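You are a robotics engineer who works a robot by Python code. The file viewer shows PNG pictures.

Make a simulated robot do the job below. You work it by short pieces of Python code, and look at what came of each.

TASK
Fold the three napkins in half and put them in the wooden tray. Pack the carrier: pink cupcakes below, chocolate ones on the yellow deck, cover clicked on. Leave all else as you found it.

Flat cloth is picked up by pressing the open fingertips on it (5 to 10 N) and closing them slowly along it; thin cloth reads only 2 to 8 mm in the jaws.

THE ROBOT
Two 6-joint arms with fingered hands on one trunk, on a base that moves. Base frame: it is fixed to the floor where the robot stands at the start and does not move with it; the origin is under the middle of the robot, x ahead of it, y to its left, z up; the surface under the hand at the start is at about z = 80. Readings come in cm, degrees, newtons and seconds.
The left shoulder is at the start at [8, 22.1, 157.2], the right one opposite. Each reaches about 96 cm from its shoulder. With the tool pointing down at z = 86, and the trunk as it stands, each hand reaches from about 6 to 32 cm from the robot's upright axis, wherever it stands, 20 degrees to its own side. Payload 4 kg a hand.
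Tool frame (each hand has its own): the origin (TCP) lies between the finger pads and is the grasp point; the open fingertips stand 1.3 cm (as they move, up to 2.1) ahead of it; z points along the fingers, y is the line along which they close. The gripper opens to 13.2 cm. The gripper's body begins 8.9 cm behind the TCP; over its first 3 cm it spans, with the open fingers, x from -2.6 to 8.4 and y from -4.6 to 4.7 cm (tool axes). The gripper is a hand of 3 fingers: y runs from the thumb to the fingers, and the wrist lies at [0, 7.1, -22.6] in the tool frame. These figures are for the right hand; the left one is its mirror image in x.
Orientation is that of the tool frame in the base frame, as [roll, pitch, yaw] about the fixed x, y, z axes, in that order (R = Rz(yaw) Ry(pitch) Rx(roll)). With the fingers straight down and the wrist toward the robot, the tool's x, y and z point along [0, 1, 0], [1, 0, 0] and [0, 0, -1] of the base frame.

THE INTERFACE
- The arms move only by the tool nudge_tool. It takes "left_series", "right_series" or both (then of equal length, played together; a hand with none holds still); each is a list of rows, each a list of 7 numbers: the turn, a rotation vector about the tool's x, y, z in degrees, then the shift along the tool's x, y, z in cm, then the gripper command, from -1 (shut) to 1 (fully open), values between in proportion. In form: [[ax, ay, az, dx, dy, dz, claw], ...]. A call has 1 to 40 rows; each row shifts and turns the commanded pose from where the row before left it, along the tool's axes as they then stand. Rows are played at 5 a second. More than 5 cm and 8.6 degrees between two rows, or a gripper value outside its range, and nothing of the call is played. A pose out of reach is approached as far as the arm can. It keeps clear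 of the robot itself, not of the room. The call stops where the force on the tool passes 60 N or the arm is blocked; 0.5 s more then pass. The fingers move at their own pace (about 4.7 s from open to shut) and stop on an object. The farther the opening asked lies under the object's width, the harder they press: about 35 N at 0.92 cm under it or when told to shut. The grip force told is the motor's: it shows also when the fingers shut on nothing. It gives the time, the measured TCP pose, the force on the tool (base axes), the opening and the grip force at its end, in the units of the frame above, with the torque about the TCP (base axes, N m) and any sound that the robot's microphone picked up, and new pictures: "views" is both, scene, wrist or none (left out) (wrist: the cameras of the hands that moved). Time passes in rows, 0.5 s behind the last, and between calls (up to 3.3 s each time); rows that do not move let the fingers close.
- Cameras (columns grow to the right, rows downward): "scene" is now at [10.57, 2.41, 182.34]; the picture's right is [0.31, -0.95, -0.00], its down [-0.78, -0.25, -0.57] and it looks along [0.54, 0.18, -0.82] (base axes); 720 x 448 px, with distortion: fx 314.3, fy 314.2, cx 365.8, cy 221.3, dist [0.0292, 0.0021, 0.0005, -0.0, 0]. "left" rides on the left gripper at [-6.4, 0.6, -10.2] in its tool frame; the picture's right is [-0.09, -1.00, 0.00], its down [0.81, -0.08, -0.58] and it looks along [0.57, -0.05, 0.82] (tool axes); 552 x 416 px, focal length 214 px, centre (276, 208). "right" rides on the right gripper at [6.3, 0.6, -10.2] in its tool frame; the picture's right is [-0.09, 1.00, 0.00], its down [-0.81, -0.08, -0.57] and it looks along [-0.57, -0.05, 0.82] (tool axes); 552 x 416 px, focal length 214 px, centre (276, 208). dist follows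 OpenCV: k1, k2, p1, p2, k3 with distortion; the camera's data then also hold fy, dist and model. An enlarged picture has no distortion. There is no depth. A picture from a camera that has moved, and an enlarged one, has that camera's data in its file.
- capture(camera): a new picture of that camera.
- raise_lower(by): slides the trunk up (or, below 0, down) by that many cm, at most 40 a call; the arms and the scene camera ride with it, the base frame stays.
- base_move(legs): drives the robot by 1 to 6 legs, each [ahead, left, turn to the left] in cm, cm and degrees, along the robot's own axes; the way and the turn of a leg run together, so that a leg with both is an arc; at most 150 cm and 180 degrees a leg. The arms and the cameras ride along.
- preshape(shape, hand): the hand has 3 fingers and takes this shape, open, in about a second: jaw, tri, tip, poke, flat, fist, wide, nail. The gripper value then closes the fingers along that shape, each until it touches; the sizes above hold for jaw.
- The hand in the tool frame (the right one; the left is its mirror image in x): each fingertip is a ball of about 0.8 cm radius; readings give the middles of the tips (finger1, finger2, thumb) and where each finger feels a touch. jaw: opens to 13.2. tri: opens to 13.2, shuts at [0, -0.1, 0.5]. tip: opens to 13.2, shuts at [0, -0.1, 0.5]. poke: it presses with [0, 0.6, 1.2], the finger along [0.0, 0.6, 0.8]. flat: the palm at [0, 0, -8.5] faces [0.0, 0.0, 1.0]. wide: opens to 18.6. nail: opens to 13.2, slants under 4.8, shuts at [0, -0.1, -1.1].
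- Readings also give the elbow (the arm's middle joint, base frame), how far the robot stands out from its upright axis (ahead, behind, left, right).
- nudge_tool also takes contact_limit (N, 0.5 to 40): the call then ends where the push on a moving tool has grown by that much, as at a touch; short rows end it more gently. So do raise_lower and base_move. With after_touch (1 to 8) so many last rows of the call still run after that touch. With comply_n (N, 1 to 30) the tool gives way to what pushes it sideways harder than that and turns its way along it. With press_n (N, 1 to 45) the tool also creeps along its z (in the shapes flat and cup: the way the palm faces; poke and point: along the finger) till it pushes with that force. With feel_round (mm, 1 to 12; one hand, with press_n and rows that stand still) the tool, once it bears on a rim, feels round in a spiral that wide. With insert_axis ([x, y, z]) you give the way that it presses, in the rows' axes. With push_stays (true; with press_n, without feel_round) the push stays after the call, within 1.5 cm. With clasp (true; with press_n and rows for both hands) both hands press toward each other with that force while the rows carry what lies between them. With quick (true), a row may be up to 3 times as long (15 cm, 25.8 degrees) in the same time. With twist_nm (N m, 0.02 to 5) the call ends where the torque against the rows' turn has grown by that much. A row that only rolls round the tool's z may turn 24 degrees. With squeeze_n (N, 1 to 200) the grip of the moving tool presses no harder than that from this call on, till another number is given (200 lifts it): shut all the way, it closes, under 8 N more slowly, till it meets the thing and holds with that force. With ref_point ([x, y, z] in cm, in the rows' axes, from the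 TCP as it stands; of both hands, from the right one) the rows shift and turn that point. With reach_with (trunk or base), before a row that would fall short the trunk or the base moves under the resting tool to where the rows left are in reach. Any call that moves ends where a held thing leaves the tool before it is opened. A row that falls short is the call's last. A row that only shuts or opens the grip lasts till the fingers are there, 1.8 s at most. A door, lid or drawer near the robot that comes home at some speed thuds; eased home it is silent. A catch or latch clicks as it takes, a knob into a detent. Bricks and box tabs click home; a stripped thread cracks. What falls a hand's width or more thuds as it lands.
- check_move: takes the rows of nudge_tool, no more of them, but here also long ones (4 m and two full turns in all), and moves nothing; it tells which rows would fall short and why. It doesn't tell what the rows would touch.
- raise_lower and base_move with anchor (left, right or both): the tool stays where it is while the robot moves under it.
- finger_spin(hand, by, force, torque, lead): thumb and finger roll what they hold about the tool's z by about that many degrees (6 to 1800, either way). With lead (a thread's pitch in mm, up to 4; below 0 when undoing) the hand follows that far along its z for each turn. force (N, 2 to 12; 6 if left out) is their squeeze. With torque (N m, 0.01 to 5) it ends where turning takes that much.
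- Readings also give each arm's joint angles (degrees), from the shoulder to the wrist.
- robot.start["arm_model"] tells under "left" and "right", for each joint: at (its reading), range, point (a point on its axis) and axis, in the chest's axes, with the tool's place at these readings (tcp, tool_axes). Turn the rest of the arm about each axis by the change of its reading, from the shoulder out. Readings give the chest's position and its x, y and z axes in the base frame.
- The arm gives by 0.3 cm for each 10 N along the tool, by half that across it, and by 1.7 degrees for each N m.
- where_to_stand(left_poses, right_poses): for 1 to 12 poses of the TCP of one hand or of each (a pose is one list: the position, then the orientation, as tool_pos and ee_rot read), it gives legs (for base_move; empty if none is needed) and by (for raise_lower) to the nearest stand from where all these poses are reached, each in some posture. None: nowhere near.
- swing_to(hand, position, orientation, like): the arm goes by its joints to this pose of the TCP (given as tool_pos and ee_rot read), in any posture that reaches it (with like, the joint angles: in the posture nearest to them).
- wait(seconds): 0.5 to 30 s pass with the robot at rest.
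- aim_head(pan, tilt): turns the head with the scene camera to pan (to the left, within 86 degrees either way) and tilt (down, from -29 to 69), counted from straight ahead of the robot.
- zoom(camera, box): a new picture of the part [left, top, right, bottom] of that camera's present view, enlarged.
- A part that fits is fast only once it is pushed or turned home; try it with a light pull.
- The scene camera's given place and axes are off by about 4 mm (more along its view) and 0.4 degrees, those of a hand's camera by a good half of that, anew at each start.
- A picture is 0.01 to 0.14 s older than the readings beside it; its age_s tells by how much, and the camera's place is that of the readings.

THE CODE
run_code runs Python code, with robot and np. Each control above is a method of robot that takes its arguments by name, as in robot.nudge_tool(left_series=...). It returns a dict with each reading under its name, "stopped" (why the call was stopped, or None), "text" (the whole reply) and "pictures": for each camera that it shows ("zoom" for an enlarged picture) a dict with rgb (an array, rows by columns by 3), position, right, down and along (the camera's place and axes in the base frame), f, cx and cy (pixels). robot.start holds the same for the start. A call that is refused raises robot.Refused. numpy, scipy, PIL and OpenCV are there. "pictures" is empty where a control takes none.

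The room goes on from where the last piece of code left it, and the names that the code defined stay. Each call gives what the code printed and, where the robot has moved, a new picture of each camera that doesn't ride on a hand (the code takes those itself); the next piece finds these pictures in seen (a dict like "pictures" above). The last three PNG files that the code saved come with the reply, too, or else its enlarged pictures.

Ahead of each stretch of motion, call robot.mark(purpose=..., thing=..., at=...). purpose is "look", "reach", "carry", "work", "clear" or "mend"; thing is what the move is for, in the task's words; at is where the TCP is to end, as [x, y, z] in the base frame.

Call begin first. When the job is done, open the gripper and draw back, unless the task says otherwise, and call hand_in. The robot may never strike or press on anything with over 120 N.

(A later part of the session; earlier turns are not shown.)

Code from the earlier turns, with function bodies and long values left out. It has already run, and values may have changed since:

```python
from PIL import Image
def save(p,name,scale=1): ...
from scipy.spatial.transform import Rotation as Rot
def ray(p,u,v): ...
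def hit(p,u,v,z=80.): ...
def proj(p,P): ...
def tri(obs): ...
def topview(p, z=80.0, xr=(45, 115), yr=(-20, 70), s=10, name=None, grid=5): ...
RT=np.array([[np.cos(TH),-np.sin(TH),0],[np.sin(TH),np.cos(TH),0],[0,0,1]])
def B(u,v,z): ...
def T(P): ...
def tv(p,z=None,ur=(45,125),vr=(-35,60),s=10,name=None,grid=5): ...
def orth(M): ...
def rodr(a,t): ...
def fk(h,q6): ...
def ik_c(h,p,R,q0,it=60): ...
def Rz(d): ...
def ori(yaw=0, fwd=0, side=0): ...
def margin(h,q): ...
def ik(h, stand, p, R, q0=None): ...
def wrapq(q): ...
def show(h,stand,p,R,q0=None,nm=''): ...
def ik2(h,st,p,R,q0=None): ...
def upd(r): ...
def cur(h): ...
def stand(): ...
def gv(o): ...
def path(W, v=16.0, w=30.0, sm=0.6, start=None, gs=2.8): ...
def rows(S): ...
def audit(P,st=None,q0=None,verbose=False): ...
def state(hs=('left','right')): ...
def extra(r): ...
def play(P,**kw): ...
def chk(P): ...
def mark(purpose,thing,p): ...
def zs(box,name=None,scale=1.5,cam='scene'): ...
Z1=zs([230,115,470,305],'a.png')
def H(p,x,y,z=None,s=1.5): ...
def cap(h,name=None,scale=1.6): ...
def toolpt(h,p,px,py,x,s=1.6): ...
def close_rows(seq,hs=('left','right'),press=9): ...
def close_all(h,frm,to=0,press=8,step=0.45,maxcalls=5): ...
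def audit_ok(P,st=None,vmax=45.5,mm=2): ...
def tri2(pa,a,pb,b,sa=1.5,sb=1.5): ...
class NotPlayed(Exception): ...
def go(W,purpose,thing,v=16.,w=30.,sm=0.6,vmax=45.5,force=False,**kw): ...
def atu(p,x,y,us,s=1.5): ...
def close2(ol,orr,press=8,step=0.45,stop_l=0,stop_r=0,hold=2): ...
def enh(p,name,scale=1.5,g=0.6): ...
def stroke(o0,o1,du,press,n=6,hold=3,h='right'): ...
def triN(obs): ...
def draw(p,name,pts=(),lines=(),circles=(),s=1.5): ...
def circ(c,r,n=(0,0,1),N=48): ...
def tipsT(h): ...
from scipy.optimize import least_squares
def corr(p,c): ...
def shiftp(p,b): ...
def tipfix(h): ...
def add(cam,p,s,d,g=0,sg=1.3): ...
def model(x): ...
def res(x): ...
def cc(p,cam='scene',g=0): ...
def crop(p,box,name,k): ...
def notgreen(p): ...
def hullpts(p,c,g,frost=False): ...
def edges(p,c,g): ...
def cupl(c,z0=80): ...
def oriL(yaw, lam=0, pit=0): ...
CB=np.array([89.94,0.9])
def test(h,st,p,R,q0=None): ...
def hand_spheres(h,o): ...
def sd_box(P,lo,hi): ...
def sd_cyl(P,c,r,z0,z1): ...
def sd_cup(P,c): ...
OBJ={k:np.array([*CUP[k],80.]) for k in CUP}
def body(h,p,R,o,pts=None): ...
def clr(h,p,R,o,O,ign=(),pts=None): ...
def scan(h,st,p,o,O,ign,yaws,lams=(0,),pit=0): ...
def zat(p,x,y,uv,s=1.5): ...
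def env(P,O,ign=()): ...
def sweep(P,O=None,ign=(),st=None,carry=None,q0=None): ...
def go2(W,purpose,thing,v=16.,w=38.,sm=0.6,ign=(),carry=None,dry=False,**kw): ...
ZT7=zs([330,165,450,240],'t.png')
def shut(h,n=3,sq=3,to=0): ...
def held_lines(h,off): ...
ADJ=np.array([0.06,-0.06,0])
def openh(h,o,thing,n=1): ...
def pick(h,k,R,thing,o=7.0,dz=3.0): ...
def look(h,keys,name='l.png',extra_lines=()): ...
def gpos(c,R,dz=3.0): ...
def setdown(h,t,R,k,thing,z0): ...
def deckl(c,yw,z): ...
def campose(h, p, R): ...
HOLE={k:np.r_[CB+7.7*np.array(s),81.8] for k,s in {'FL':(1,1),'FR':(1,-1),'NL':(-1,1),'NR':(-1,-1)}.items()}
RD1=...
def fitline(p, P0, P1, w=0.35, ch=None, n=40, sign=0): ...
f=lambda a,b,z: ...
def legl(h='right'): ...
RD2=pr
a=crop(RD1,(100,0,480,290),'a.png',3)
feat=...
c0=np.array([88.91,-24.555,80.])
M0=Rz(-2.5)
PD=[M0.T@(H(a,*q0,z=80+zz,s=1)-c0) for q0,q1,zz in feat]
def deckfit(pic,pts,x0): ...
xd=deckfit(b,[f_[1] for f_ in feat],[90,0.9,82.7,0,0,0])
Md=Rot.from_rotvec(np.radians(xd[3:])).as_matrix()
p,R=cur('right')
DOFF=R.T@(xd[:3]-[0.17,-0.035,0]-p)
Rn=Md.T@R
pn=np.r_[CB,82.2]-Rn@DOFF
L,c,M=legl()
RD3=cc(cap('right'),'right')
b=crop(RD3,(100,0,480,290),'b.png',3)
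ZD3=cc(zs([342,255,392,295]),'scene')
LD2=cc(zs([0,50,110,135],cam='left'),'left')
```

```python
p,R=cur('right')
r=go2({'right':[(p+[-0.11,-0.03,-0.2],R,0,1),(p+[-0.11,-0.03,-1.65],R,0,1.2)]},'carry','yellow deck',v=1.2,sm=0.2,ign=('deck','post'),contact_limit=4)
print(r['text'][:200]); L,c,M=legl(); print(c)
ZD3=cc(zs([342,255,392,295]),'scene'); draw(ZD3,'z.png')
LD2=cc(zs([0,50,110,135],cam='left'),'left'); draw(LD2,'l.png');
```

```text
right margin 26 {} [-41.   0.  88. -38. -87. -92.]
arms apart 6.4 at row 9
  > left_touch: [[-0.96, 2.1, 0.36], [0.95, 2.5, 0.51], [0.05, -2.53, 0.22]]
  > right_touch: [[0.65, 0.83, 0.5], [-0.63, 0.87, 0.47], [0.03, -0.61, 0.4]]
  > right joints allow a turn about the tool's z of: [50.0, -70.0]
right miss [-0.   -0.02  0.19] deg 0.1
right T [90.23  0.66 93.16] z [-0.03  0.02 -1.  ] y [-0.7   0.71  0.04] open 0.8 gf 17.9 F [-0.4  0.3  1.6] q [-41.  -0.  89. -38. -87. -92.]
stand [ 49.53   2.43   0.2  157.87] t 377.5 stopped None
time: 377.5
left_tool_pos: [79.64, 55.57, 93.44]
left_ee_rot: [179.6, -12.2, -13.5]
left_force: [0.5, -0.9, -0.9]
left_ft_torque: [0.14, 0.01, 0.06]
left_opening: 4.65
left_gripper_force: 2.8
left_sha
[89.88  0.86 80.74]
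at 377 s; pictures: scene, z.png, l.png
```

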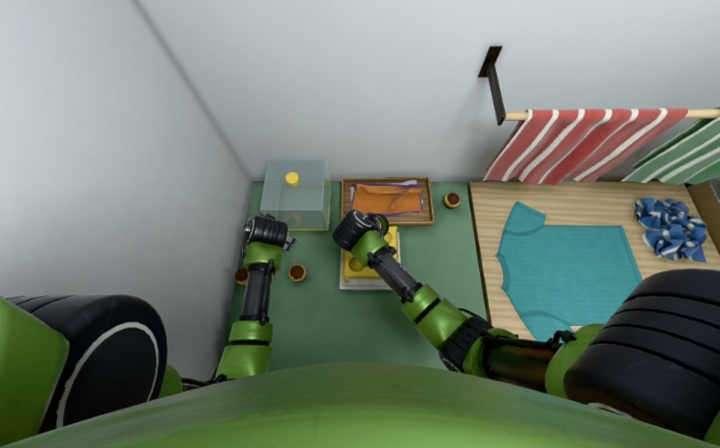

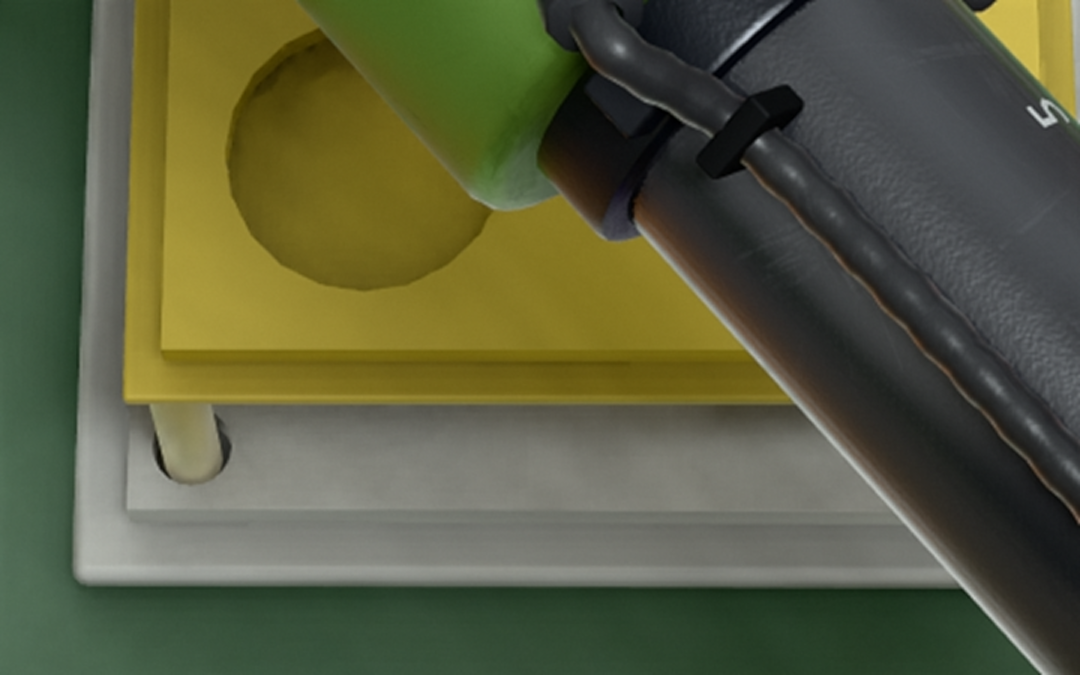

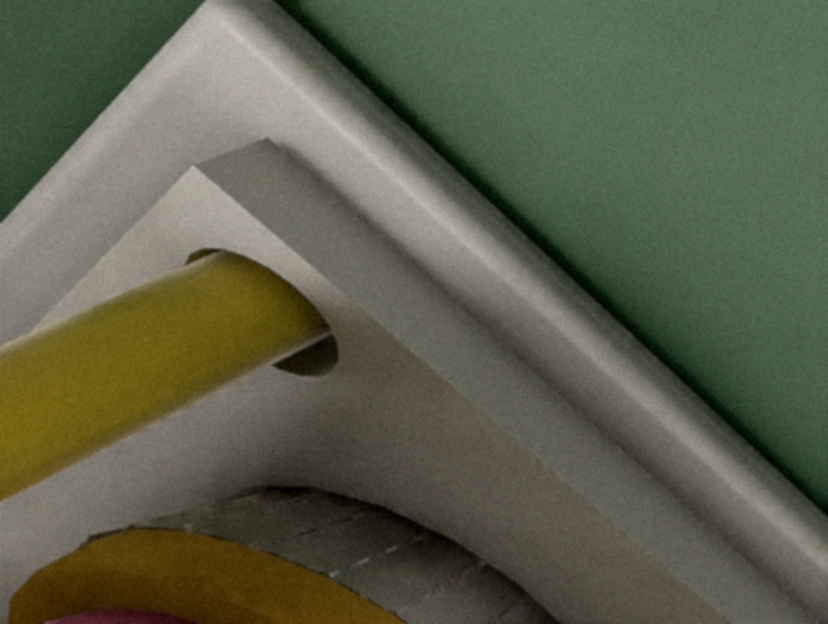

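```python
OBJ['deck']=np.array([89.88,0.87,80.76])
ZW=cc(zs([420,60,600,230])); save(ZW,'a.png',1.5); save(Z1,'b.png',1.5); print(Z1['rgb'].shape)
st0=robot.start['pictures']['scene'] if 'pictures' in robot.start else None
save(st0,'c.png',1.6)
```

```text
(450, 720, 3)
at 377 s; pictures: a.png, b.png, c.png
```

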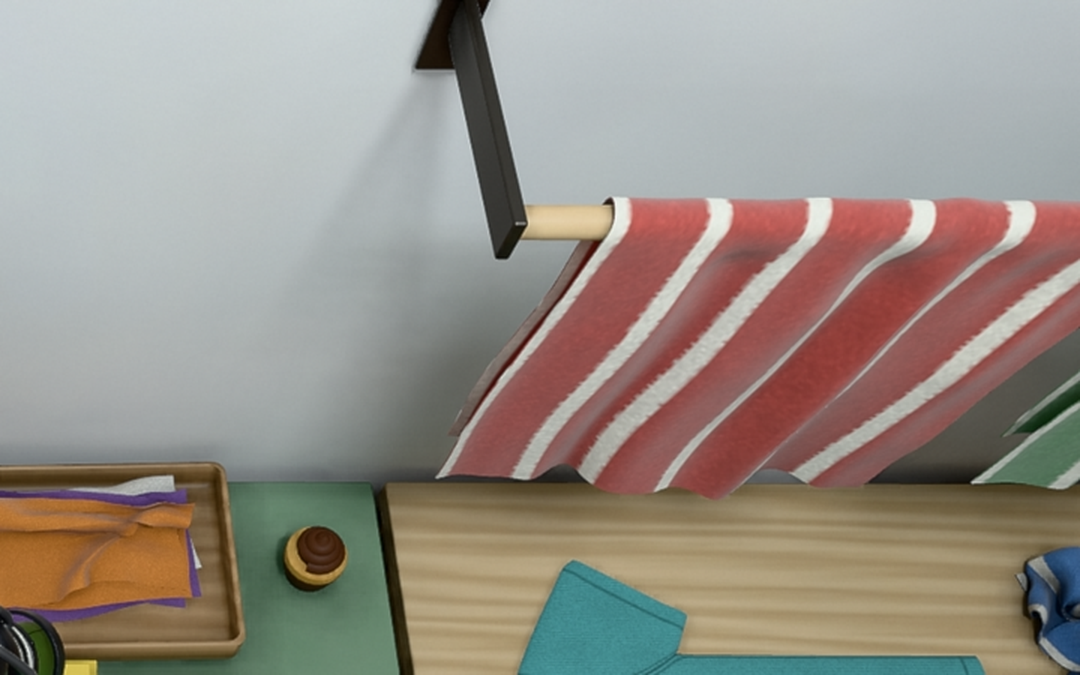

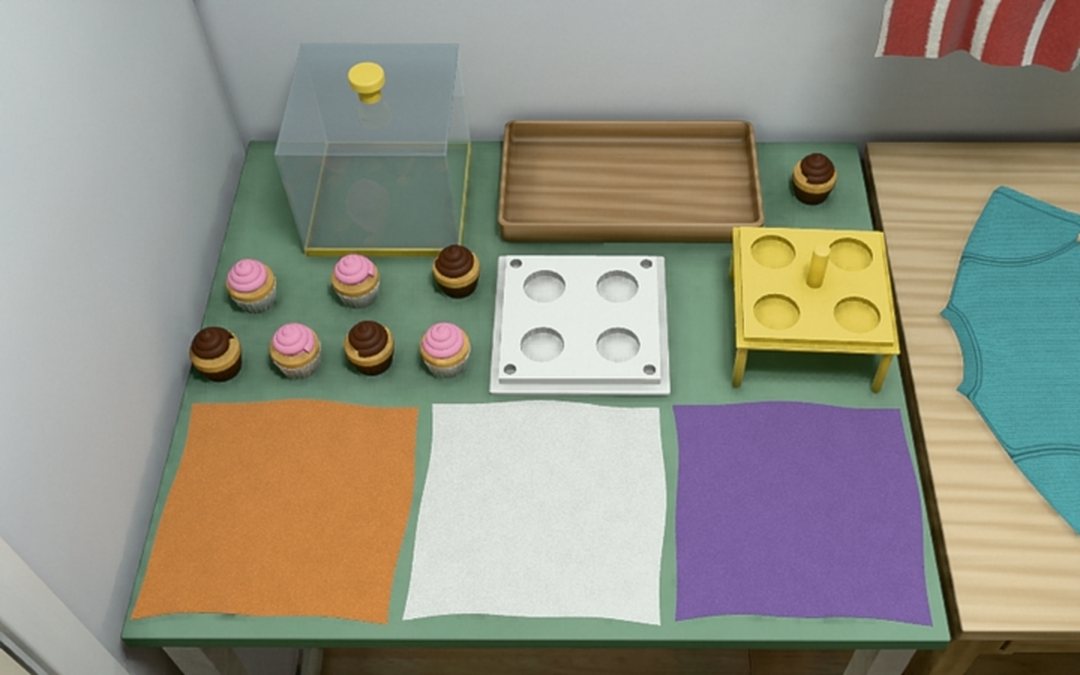

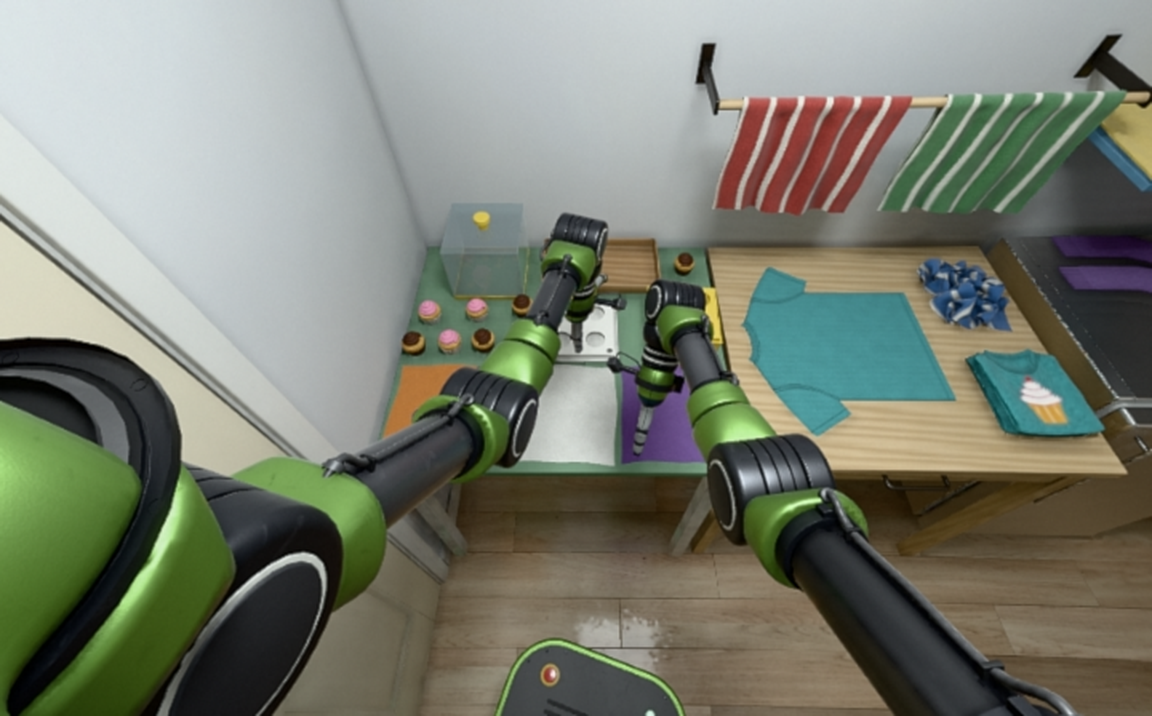

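```python
print('towel low corner',triN([(ZW,436,478,1.5),(cc(Z1,g=1),875,54,1.5)]),'rail end',triN([(ZW,520,224,1.5),(cc(st0,g=1),718,102,1.6)]))
Rc4=oriL(137,-7); g4=gpos(OBJ['c4'],Rc4)
DC=OBJ['deck']; DW={k:np.r_[DC[:2]+4.24*np.array(s),DC[2]+8.4] for k,s in {'FL':(1,1),'FR':(1,-1),'NL':(-1,1),'NR':(-1,-1)}.items()}
p,R=cur('right')
WR={'right':[(p+[0,0,0.2],R,3.2,0.3),(p+[0,0,5],oriL(135,0),3.6,8),((97,-15,98),oriL(136,-5),6),(g4+[-2,1.5,9],Rc4,6.8),(g4+[0,0,5.5],Rc4,6.8,9)]}
P=go2(WR,'reach','chocolate cupcake',dry=True)
```

```text
towel low corner (array([104.45, -29.64, 107.04]), array([0.03, 0.03])) rail end (array([104.86, -25.8 , 131.24]), array([0.02, 0.02]))
right margin 24 {'post': (-0.5, 0), 'towel': (1.5, 23), 'deck': (1.9, 1)} [   7.   18.   57.  -28.  -41. -126.]
arms apart 6.4 at row 6
at 377 s; pictures: none, as the robot has not moved
```

```python
def atu(p,x,y,u,s=1.5):
    o,d=ray(p,x/s,y/s); o=T(o); d=RT.T@d; return (o+d*(u-o[0])/d[0]).round(1)
print([atu(ZW,*q,u) for q,u in [((608,203),105.5),((452,432),106),((510,340),106),((436,478),104.45),((500,258),104.9)]])
print('tray right rim',[H(cc(ZT7),*q,z=83.4).round(1) for q in [(897,140),(915,300),(937,490)]])
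_env1=env
def env(P,O,ign=()):
    D=_env1(P,O,ign); D['towel']=np.minimum(sd_box(P,(101.5,-90,105.5),(108,-29,133)),sd_box(P,(104,-27,127),(123,-24.8,134))); return D
scan('right',stand(),OBJ['c4']+[0,0,3.0],6.7,OBJ,('c4','table'),(60,70,80,90,100,110),(-16,-20,-24,-28))
for z_ in (0,6): scan('right',stand(),DW['NR']+[0,0,3.0+z_],6.8,OBJ,(),(125,135,145),(-20,-24))
```

```text
[array([105.5, -30.1, 132.1]), array([106. , -29.8, 110.4]), array([106. , -29.8, 120.2]), array([104.4, -29.6, 107. ]), array([104.9, -25.8, 128.6])]
tray right rim [array([118.9, -20.7,  83.4]), array([111.6, -20.9,  83.4]), array([103.4, -21. ,  83.4])]
  lam-16 |60 m-99 0.3tra |70 m-99 0.2tra |80 m-99 0.2tra |90 m24 0.4tra |100 m32 -0.0tow |110 m36 -0.9tow
  lam-20 |60 m-99 0.3tra |70 m-99 0.1tra |80 m20 0.2tra |90 m31 0.4tra |100 m36 0.1tow |110 m39 -1.3tow
  lam-24 |60 m-99 0.3tra |70 m-99 0.1tra |80 m27 0.1tra |90 m35 0.3tra |100 m39 0.2tow |110 m41 -1.4tow
  lam-28 |60 m-99 0.2tra |70 m15 0.1tra |80 m31 0.1tra |90 m37 0.3tra |100 m41 0.4tow |110 m43 -1.0tow
  lam-20 |125 m39 0.5dec |135 m44 0.5dec |145 m43 0.5dec
  lam-24 |125 m42 0.5dec |135 m44 0.5dec |145 m42 0.5dec
  lam-20 |125 m32 4.9pos |135 m33 5.5pos |145 m32 5.6pos
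  lam-24 |125 m34 5.0pos |135 m32 5.6pos |145 m31 5.5pos
at 377 s; pictures: none, as the robot has not moved
```

```python
Rc4=oriL(90,-20); g4=gpos(OBJ['c4'],Rc4); RpL=oriL(-90,12); tL=gpos(DW['FL'],RpL)+ADJ
p,R=cur('right'); pL,RL=cur('left')
try:
    r=openh('right',3.2,'yellow deck')
    r=go2({'right':[(p+[0,0,4.8],oriL(135,-2),3.6,8),((96,-14,97),oriL(118,-12),6),(g4+[-3,2,8.5],Rc4,6.7),(g4+[0,0,5.5],Rc4,6.7,9)],
           'left':[(pL+[0,0,0.3],RL,0),((93.6,22,95),oriL(-112,12),0),(tL+[0,1,3.0],RpL,0),(tL+[0,0,1.5],RpL,0,5)]},'reach','chocolate cupcake',v=16,carry=('left',))
    pl=cc(cap('left'),'left'); draw(pl,'l.png',lines=[circ(DW[k]+[0,0,0.8],2.5) for k in DW],s=2)
    pr=look('right',['c4'],'r.png'); ps=cc(zs([325,150,500,300])); save(ps,'z.png',1.5)
except NotPlayed: print('not played')
```

```text
> left_mean force: [0.64, -1.0, -0.89]
  > left_touch: [[-0.89, 2.16, 0.42], [0.97, 2.5, 0.61], [0.0, -2.45, 0.38]]
  > right_mean force: [-0.47, 0.05, 1.8]
  > right joints allow a turn about the tool's z of: [50.0, -70.0]
right T [90.16  0.66 92.99] z [-0.03  0.02 -1.  ] y [-0.7   0.71  0.04] open 3.2 gf 0.0 F [-0.2 -0.   0.3] q [-41.  -0.  89. -38. -87. -92.]
stand [ 49.52   2.44   0.2  157.86] t 378.6 stopped None
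left margin 10 {'post': (0.9, 18), 'deck': (2.2, 20), '*post': (2.4, 19)} [ -39.    6.   81.  -38. -104.  -51.]
right margin 25 {'towel': (-3.0, 19), 'post': (0.8, 0), 'deck': (1.7, 0), 'c4': (2.3, 20)} [  2.  17.  57. -46. -62. -66.]
arms apart 6.4 at row 0
  > left_touch: [[-0.83, 2.27, 0.39], [0.94, 2.48, 0.44], [0.03, -2.44, 0.31]]
  > left joints allow a turn about the tool's z of: [110.0, -30.0]
  > right joints allow a turn about the tool's z of: [270.0, -60.0]
right miss [ 0.04 -0.09  0.06] deg 0.2
left miss [-0.02 -0.07 -0.03] deg 0.5
right T [111.   -28.22  88.56] z [ 0.34 -0.   -0.94] y [ 0.  1. -0.] open 6.55 gf 0.0 F [ 0.4 -0.3 -0.1] q [  2.  16.  59. -46. -62. -66.]
left T [94.06  5.08 93.63] z [ 0.21 -0.   -0.98] y [-0.01 -1.   -0.  ] open 4.65 gf 2.9 F [-0.3 -0.1 -0.8] q [ -40.    5.   83.  -38. -105.  -51.]
stand [ 49.67   2.27   0.2  157.87] t 383.5 stopped None
at 384 s; pictures: scene, l.png, r.png, z.png
```

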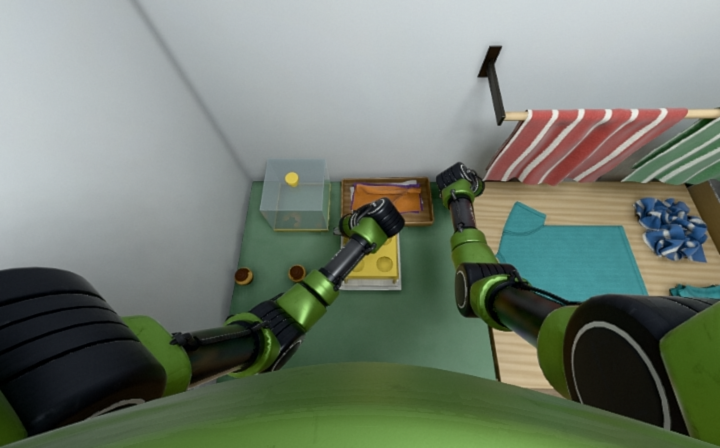

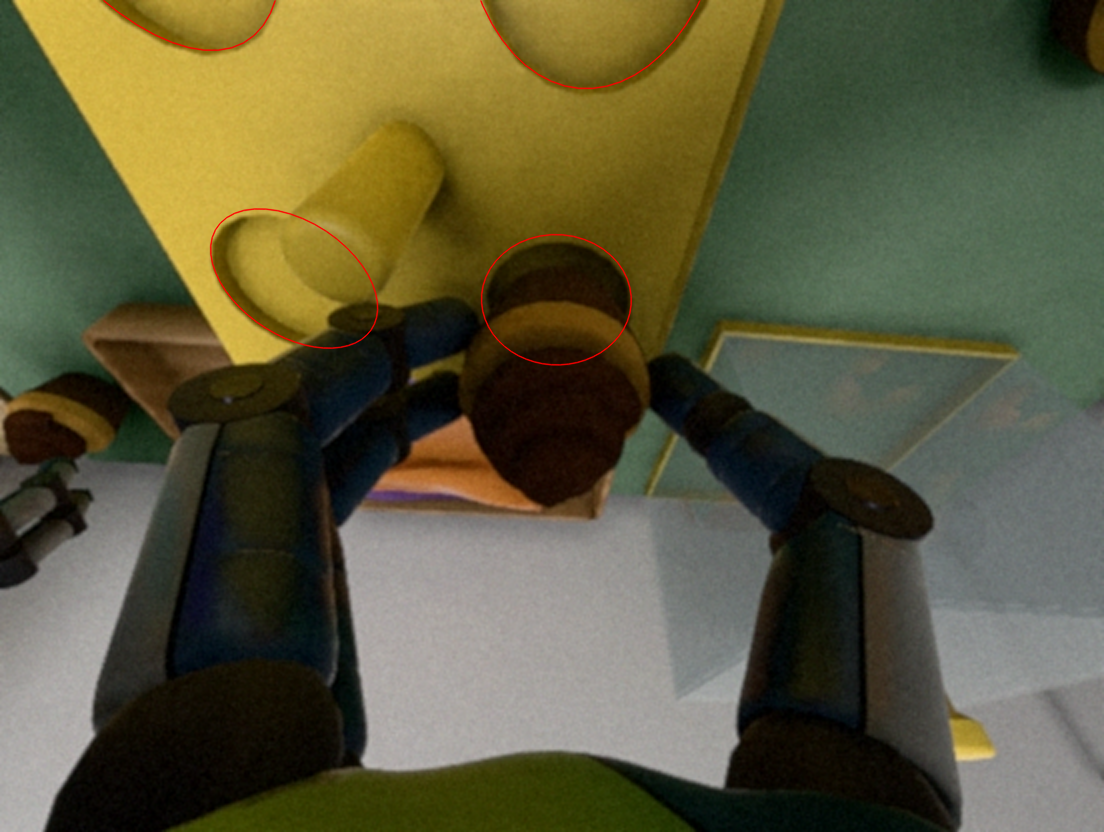

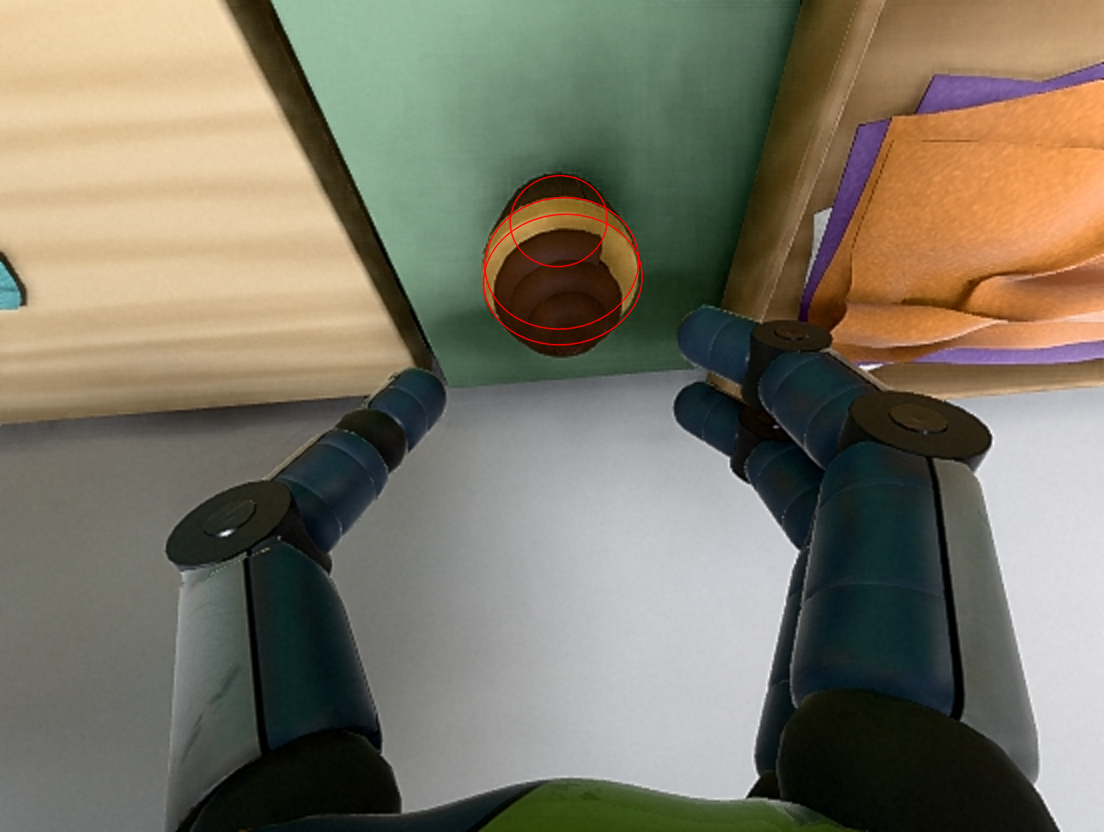

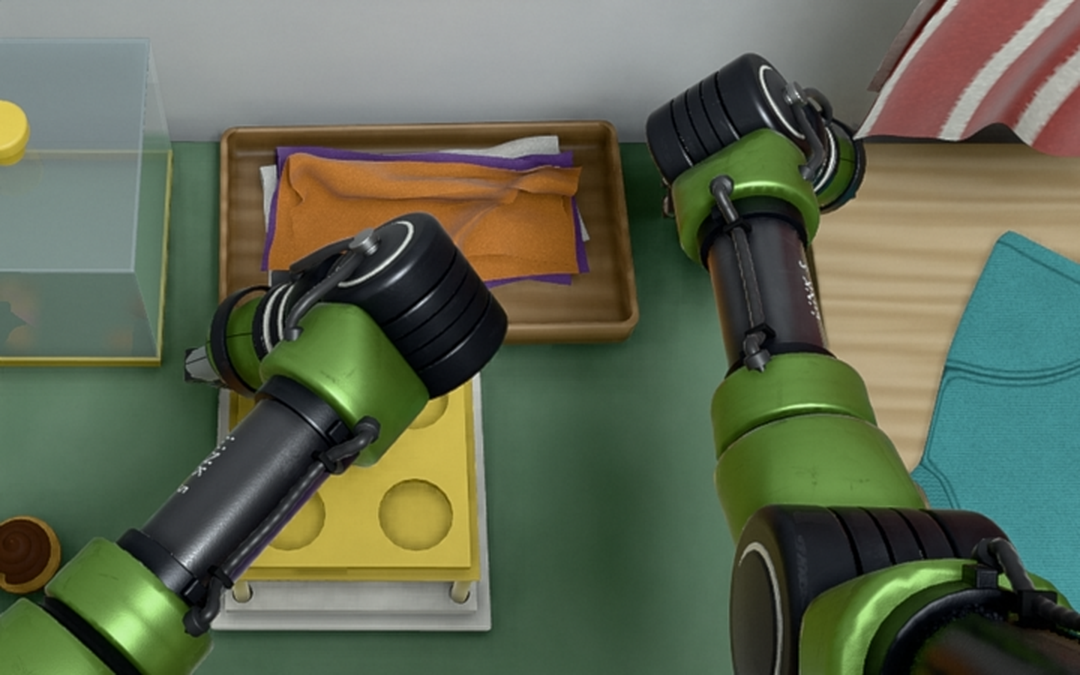

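```python
ZW2=cc(zs([420,60,600,230])); a_=np.hstack([ZW['rgb'][100:380,230:560],ZW2['rgb'][100:380,230:560]]); Image.fromarray(a_).resize((1320,560)).save('a.png')
def go2(W,purpose,thing,v=16.,w=38.,sm=0.6,ign=(),carry=None,dry=False,tol=0.0,**kw):
    P=path(W,v=v,w=w,sm=sm); sweep(P,ign=ign,carry=carry)
    if dry: return P
    bad=False
    for h,S in P.items():
        d0=None
        for p,R,g_ in S:
            Q,r=body(h,p,R,max(g_,5.3) if (carry and h in carry) else g_); d={k:(v_-r).min() for k,v_ in env(Q,OBJ,ign).items()}; d0=d0 or d
            for k in d:
                if d[k]<min(tol,d0[k]-0.15): bad=k
    if bad: print('too close to',bad); raise NotPlayed()
    if not audit_ok(P): raise NotPlayed()
    mark(purpose,thing,next(iter(P.values()))[-1][0]); return play(P,**kw)
```

```text
at 384 s; pictures: a.png
```

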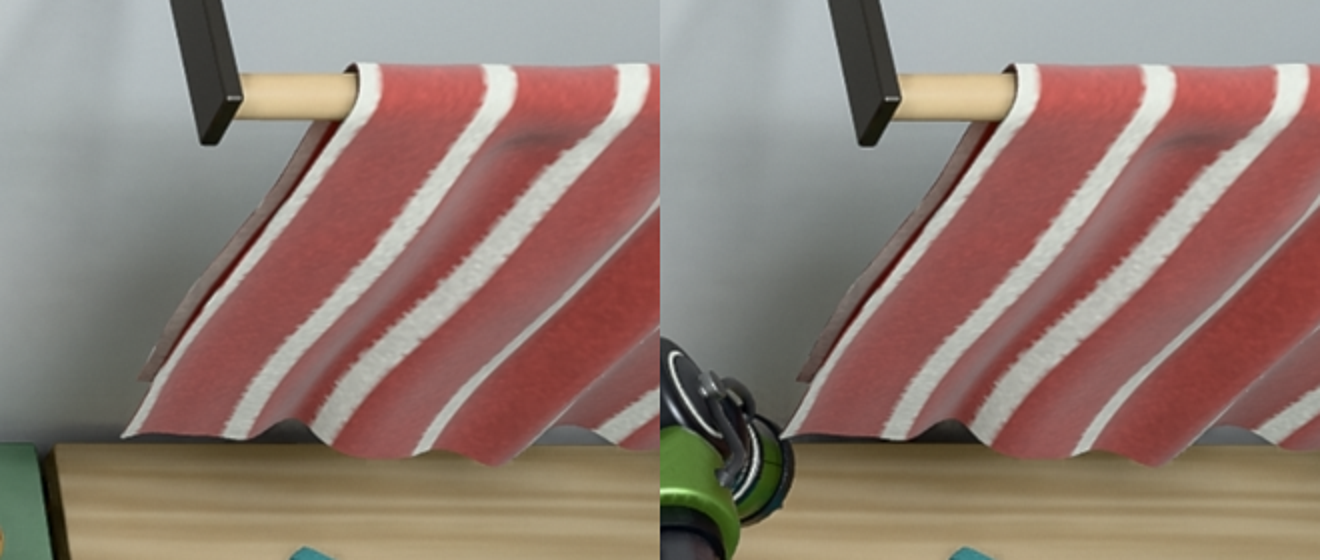

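```python
p,R=cur('left'); c=p+(0.1*R[:,1]+0.45*R[:,2])*[1,1,0]-[0,0,3.0]
draw(pl,'l0.png',lines=cupl(c,c[2])+[circ(DW['FL']+[0,0,0.8],2.5)],s=2)
try:
    OBJ['c3']=c.copy()
    r=setdown('left',tL+[0,0,0.06],RpL,'c3','chocolate cupcake',DW['FL'][2])
    r=openh('left',6.7,'chocolate cupcake')
    pl=look('left',['c3'])
    g4=pick('right','c4',Rc4,'chocolate cupcake',o=6.7,dz=3.1)
    pr=look('right',['c4'],'r.png')
except NotPlayed: print('not played')
```

```text
left margin 11 {'post': (0.6, 5), 'deck': (0.7, 5), '*p3': (1.7, 5), '*post': (2.3, 0)} [ -39.    6.   78.  -38. -102.  -49.]
arms apart 7.8 at row 0
  > left_touch: [[-0.94, 2.19, 0.42], [0.87, 2.41, 0.44], [-0.02, -2.45, 0.31]]
  > left joints allow a turn about the tool's z of: [110.0, -50.0]
left miss [-0.    0.12  0.07] deg 0.2
left T [94.08  5.27 92.19] z [ 0.21  0.   -0.98] y [ 0. -1. -0.] open 4.65 gf 2.9 F [ 0.5 -0.8  0. ] q [ -40.    6.   80.  -38. -103.  -49.]
stand [ 49.67   2.27   0.2  157.87] t 384.9 stopped None
[0.7, -0.6, 0.0] None
  > left_mean force: [0.65, -0.62, 0.14]
  > right_mean force: [0.11, -0.15, -0.14]
  > left joints allow a turn about the tool's z of: [110.0, -50.0]
left T [94.06  5.21 92.12] z [ 0.21  0.   -0.98] y [ 0. -1. -0.] open 6.58 gf 0.0 F [ 0.2 -0.8 -0.3] q [ -40.    6.   80.  -38. -103.  -49.]
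stand [ 49.66   2.27   0.2  157.87] t 386.0 stopped None
right margin 33 {'towel': (-3.0, 0), 'tray': (0.5, 7), 'table': (1.4, 7)} [  2.  24.  35. -53. -52. -52.]
arms apart 7.8 at row 6
  > right joints allow a turn about the tool's z of: [30.0, -70.0]
right miss [ 0.02 -0.02 -0.08] deg 0.3
right T [110.99 -28.15  83.02] z [ 0.34  0.   -0.94] y [0. 1. 0.] open 6.55 gf 0.0 F [ 0.3 -0.2  0.1] q [  2.  23.  37. -53. -53. -54.]
stand [ 49.67   2.26   0.2  157.87] t 388.0 stopped None
  > left_mean force: [0.59, -0.63, -0.24]
  > right_mean force: [0.24, -0.1, 0.23]
  > right_touch: [[1.0, 2.39, 0.51], [-0.93, 2.68, 0.44], [-0.09, -2.55, 0.25]]
  > right joints allow a turn about the tool's z of: [30.0, -70.0]
right T [110.95 -28.15  82.97] z [ 0.34  0.   -0.94] y [0. 1. 0.] open 4.8 gf 2.8 F [ 0.2 -0.3  0.2] q [  2.  23.  37. -53. -53. -54.]
stand [ 49.69   2.26   0.2  157.86] t 389.3 stopped None
[[1.2, 3.12, 0.47], [-1.22, 3.26, 0.51], [0.07, -3.36, 0.41]]
at 389 s; pictures: scene, l0.png, l.png, r.png
```

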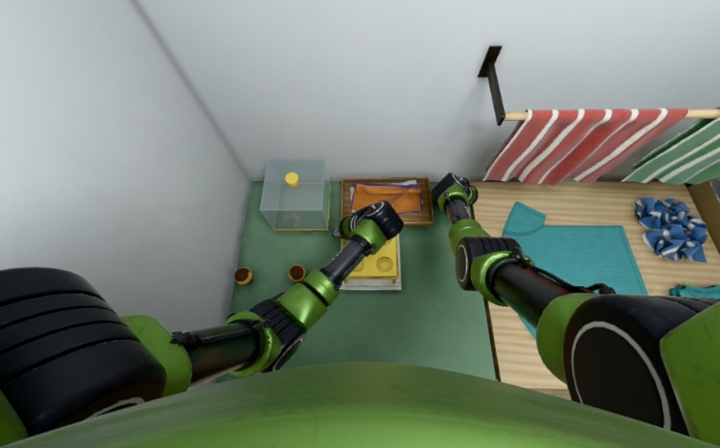

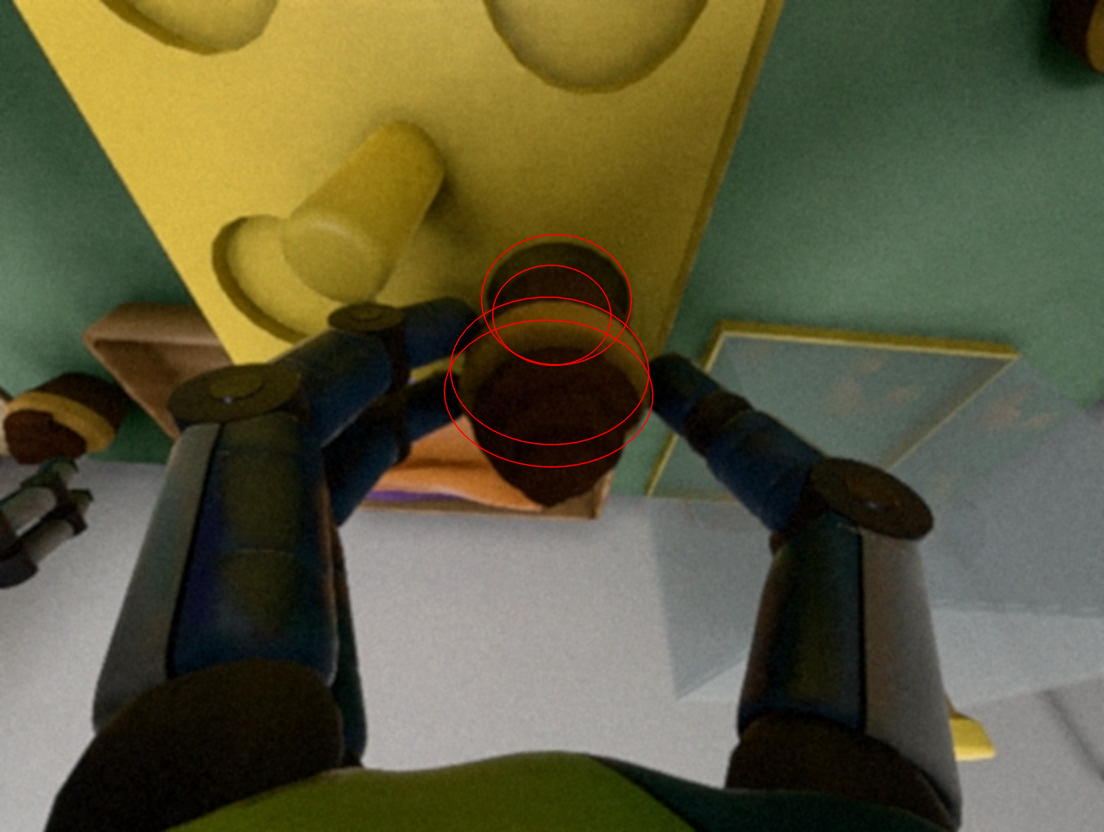

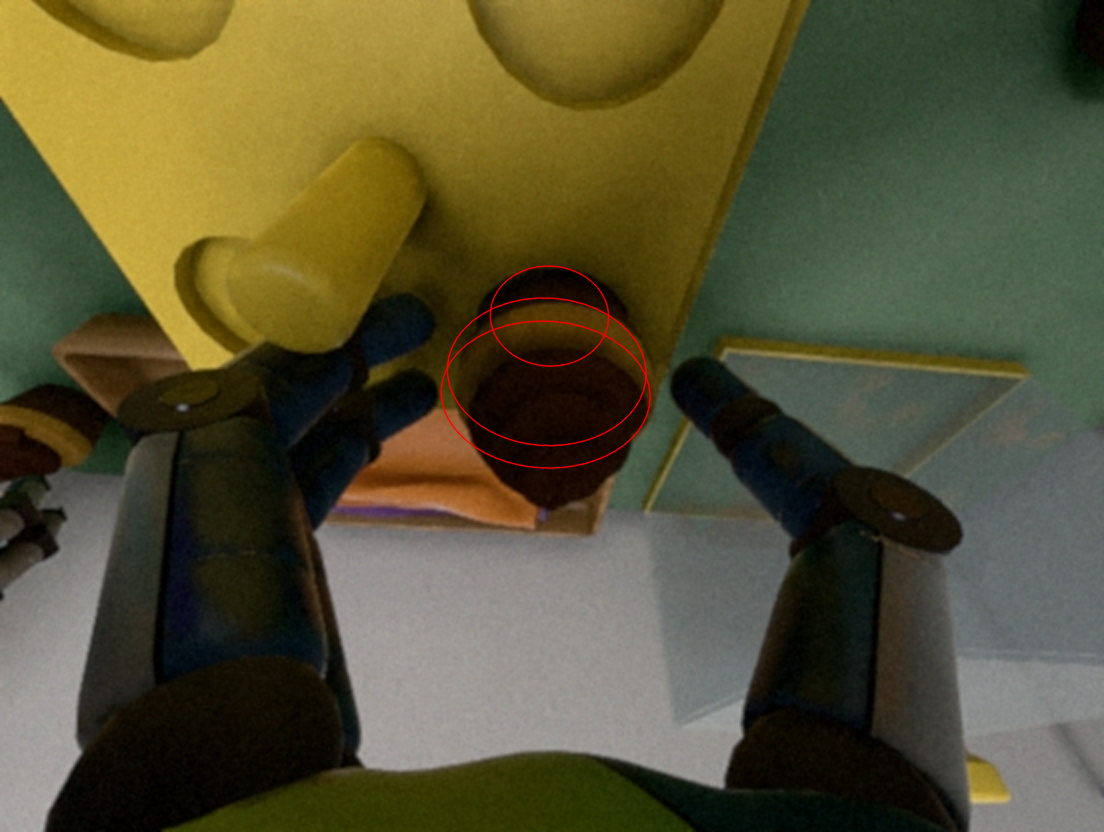

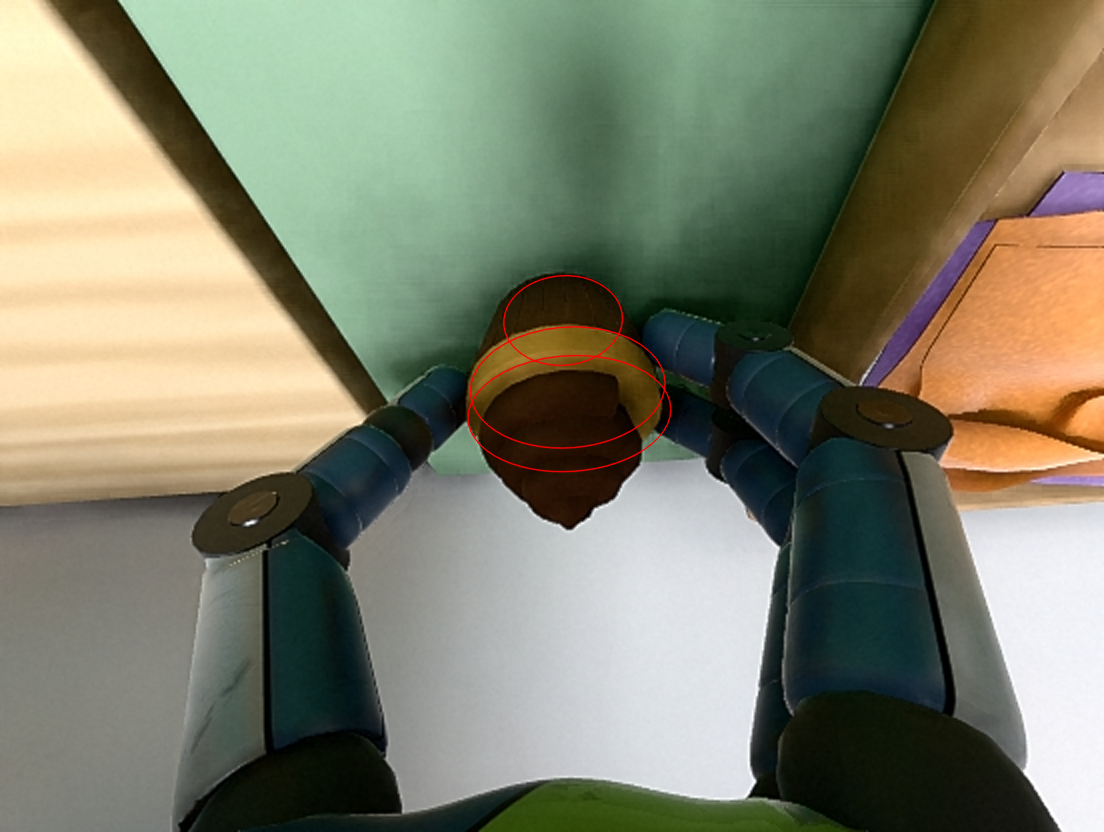

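```python
pL,RL=cur('left'); p,R=cur('right')
RpR=oriL(135,-20); tR=gpos(DW['NR'],RpR,3.0)+[0.12,-0.04,0]
Rc1=oriL(-135,4); g1=gpos(OBJ['c1'],Rc1)
W={'right':[(p+[-0.5,0,1.6],R,0,4),((100,-27,85),oriL(95,-20),0),((90,-18,93.5),oriL(120,-20),0),(tR+[0,-1,3.4],RpR,0),(tR+[0,0,1.5],RpR,0,5)],
   'left':[(pL+[0.1,0,3.5],oriL(-90,14),6.7,8),(pL+[0,0.3,6.6],oriL(-96,18),6.7,8),((89,18,98),oriL(-122,10),6.9),(g1+[0,0,8],Rc1,7.0),(g1+[0,0,5.5],Rc1,7.0,8)]}
try:
    c4=OBJ.pop('c4')
    r=go2(W,'carry','chocolate cupcake',v=16,carry=('right',))
    pr=cc(cap('right'),'right'); p,R=cur('right'); c=p+(0.1*R[:,1]+0.45*R[:,2])*[1,1,0]-[0,0,3.0]
    draw(pr,'r.png',lines=cupl(c,c[2])+[circ(DW[k]+[0,0,0.8],2.5) for k in DW],s=2); print(c,DW['NR'])
    pl=look('left',['c1','c2'])
except NotPlayed: print('not played')
```

```text
left margin 9 {'deck': (0.6, 0), 'c3': (0.6, 0), 'post': (0.7, 0)} [ -10.  -23.  101.  -37.  -56. -108.]
right margin 32 {'towel': (0.1, 4), 'tray': (1.0, 0), 'table': (1.3, 0), 'deck': (2.0, 21)} [-41. -21. 106. -42. -69. -76.]
arms apart 7.8 at row 2
  > right_touch: [[0.89, 2.41, 0.37], [-0.93, 2.57, 0.36], [-0.13, -2.4, 0.28]]
  > left joints allow a turn about the tool's z of: [40.0, -100.0]
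  > right joints allow a turn about the tool's z of: [280.0, -50.0]
right miss [-0.13  0.06 -0.08] deg 0.2
left miss [-0.14 -0.06 -0.05] deg 0.3
right T [85.59 -3.53 93.58] z [ 0.24  0.24 -0.94] y [-0.71  0.71 -0.  ] open 4.75 gf 2.8 F [ 0.  -0.3 -0.6] q [-42. -21. 106. -42. -69. -76.]
left T [84.52 24.28 88.45] z [ 0.05 -0.05 -1.  ] y [-0.7  -0.71  0.  ] open 6.8 gf 0.2 F [-0.1  0.  -0.2] q [ -11.  -23.  101.  -37.  -56. -107.]
stand [ 49.42   2.37   0.2  157.87] t 394.8 stopped None
[85.63 -3.35 90.58] [85.64 -3.37 89.16]
at 395 s; pictures: scene, r.png, l.png
```

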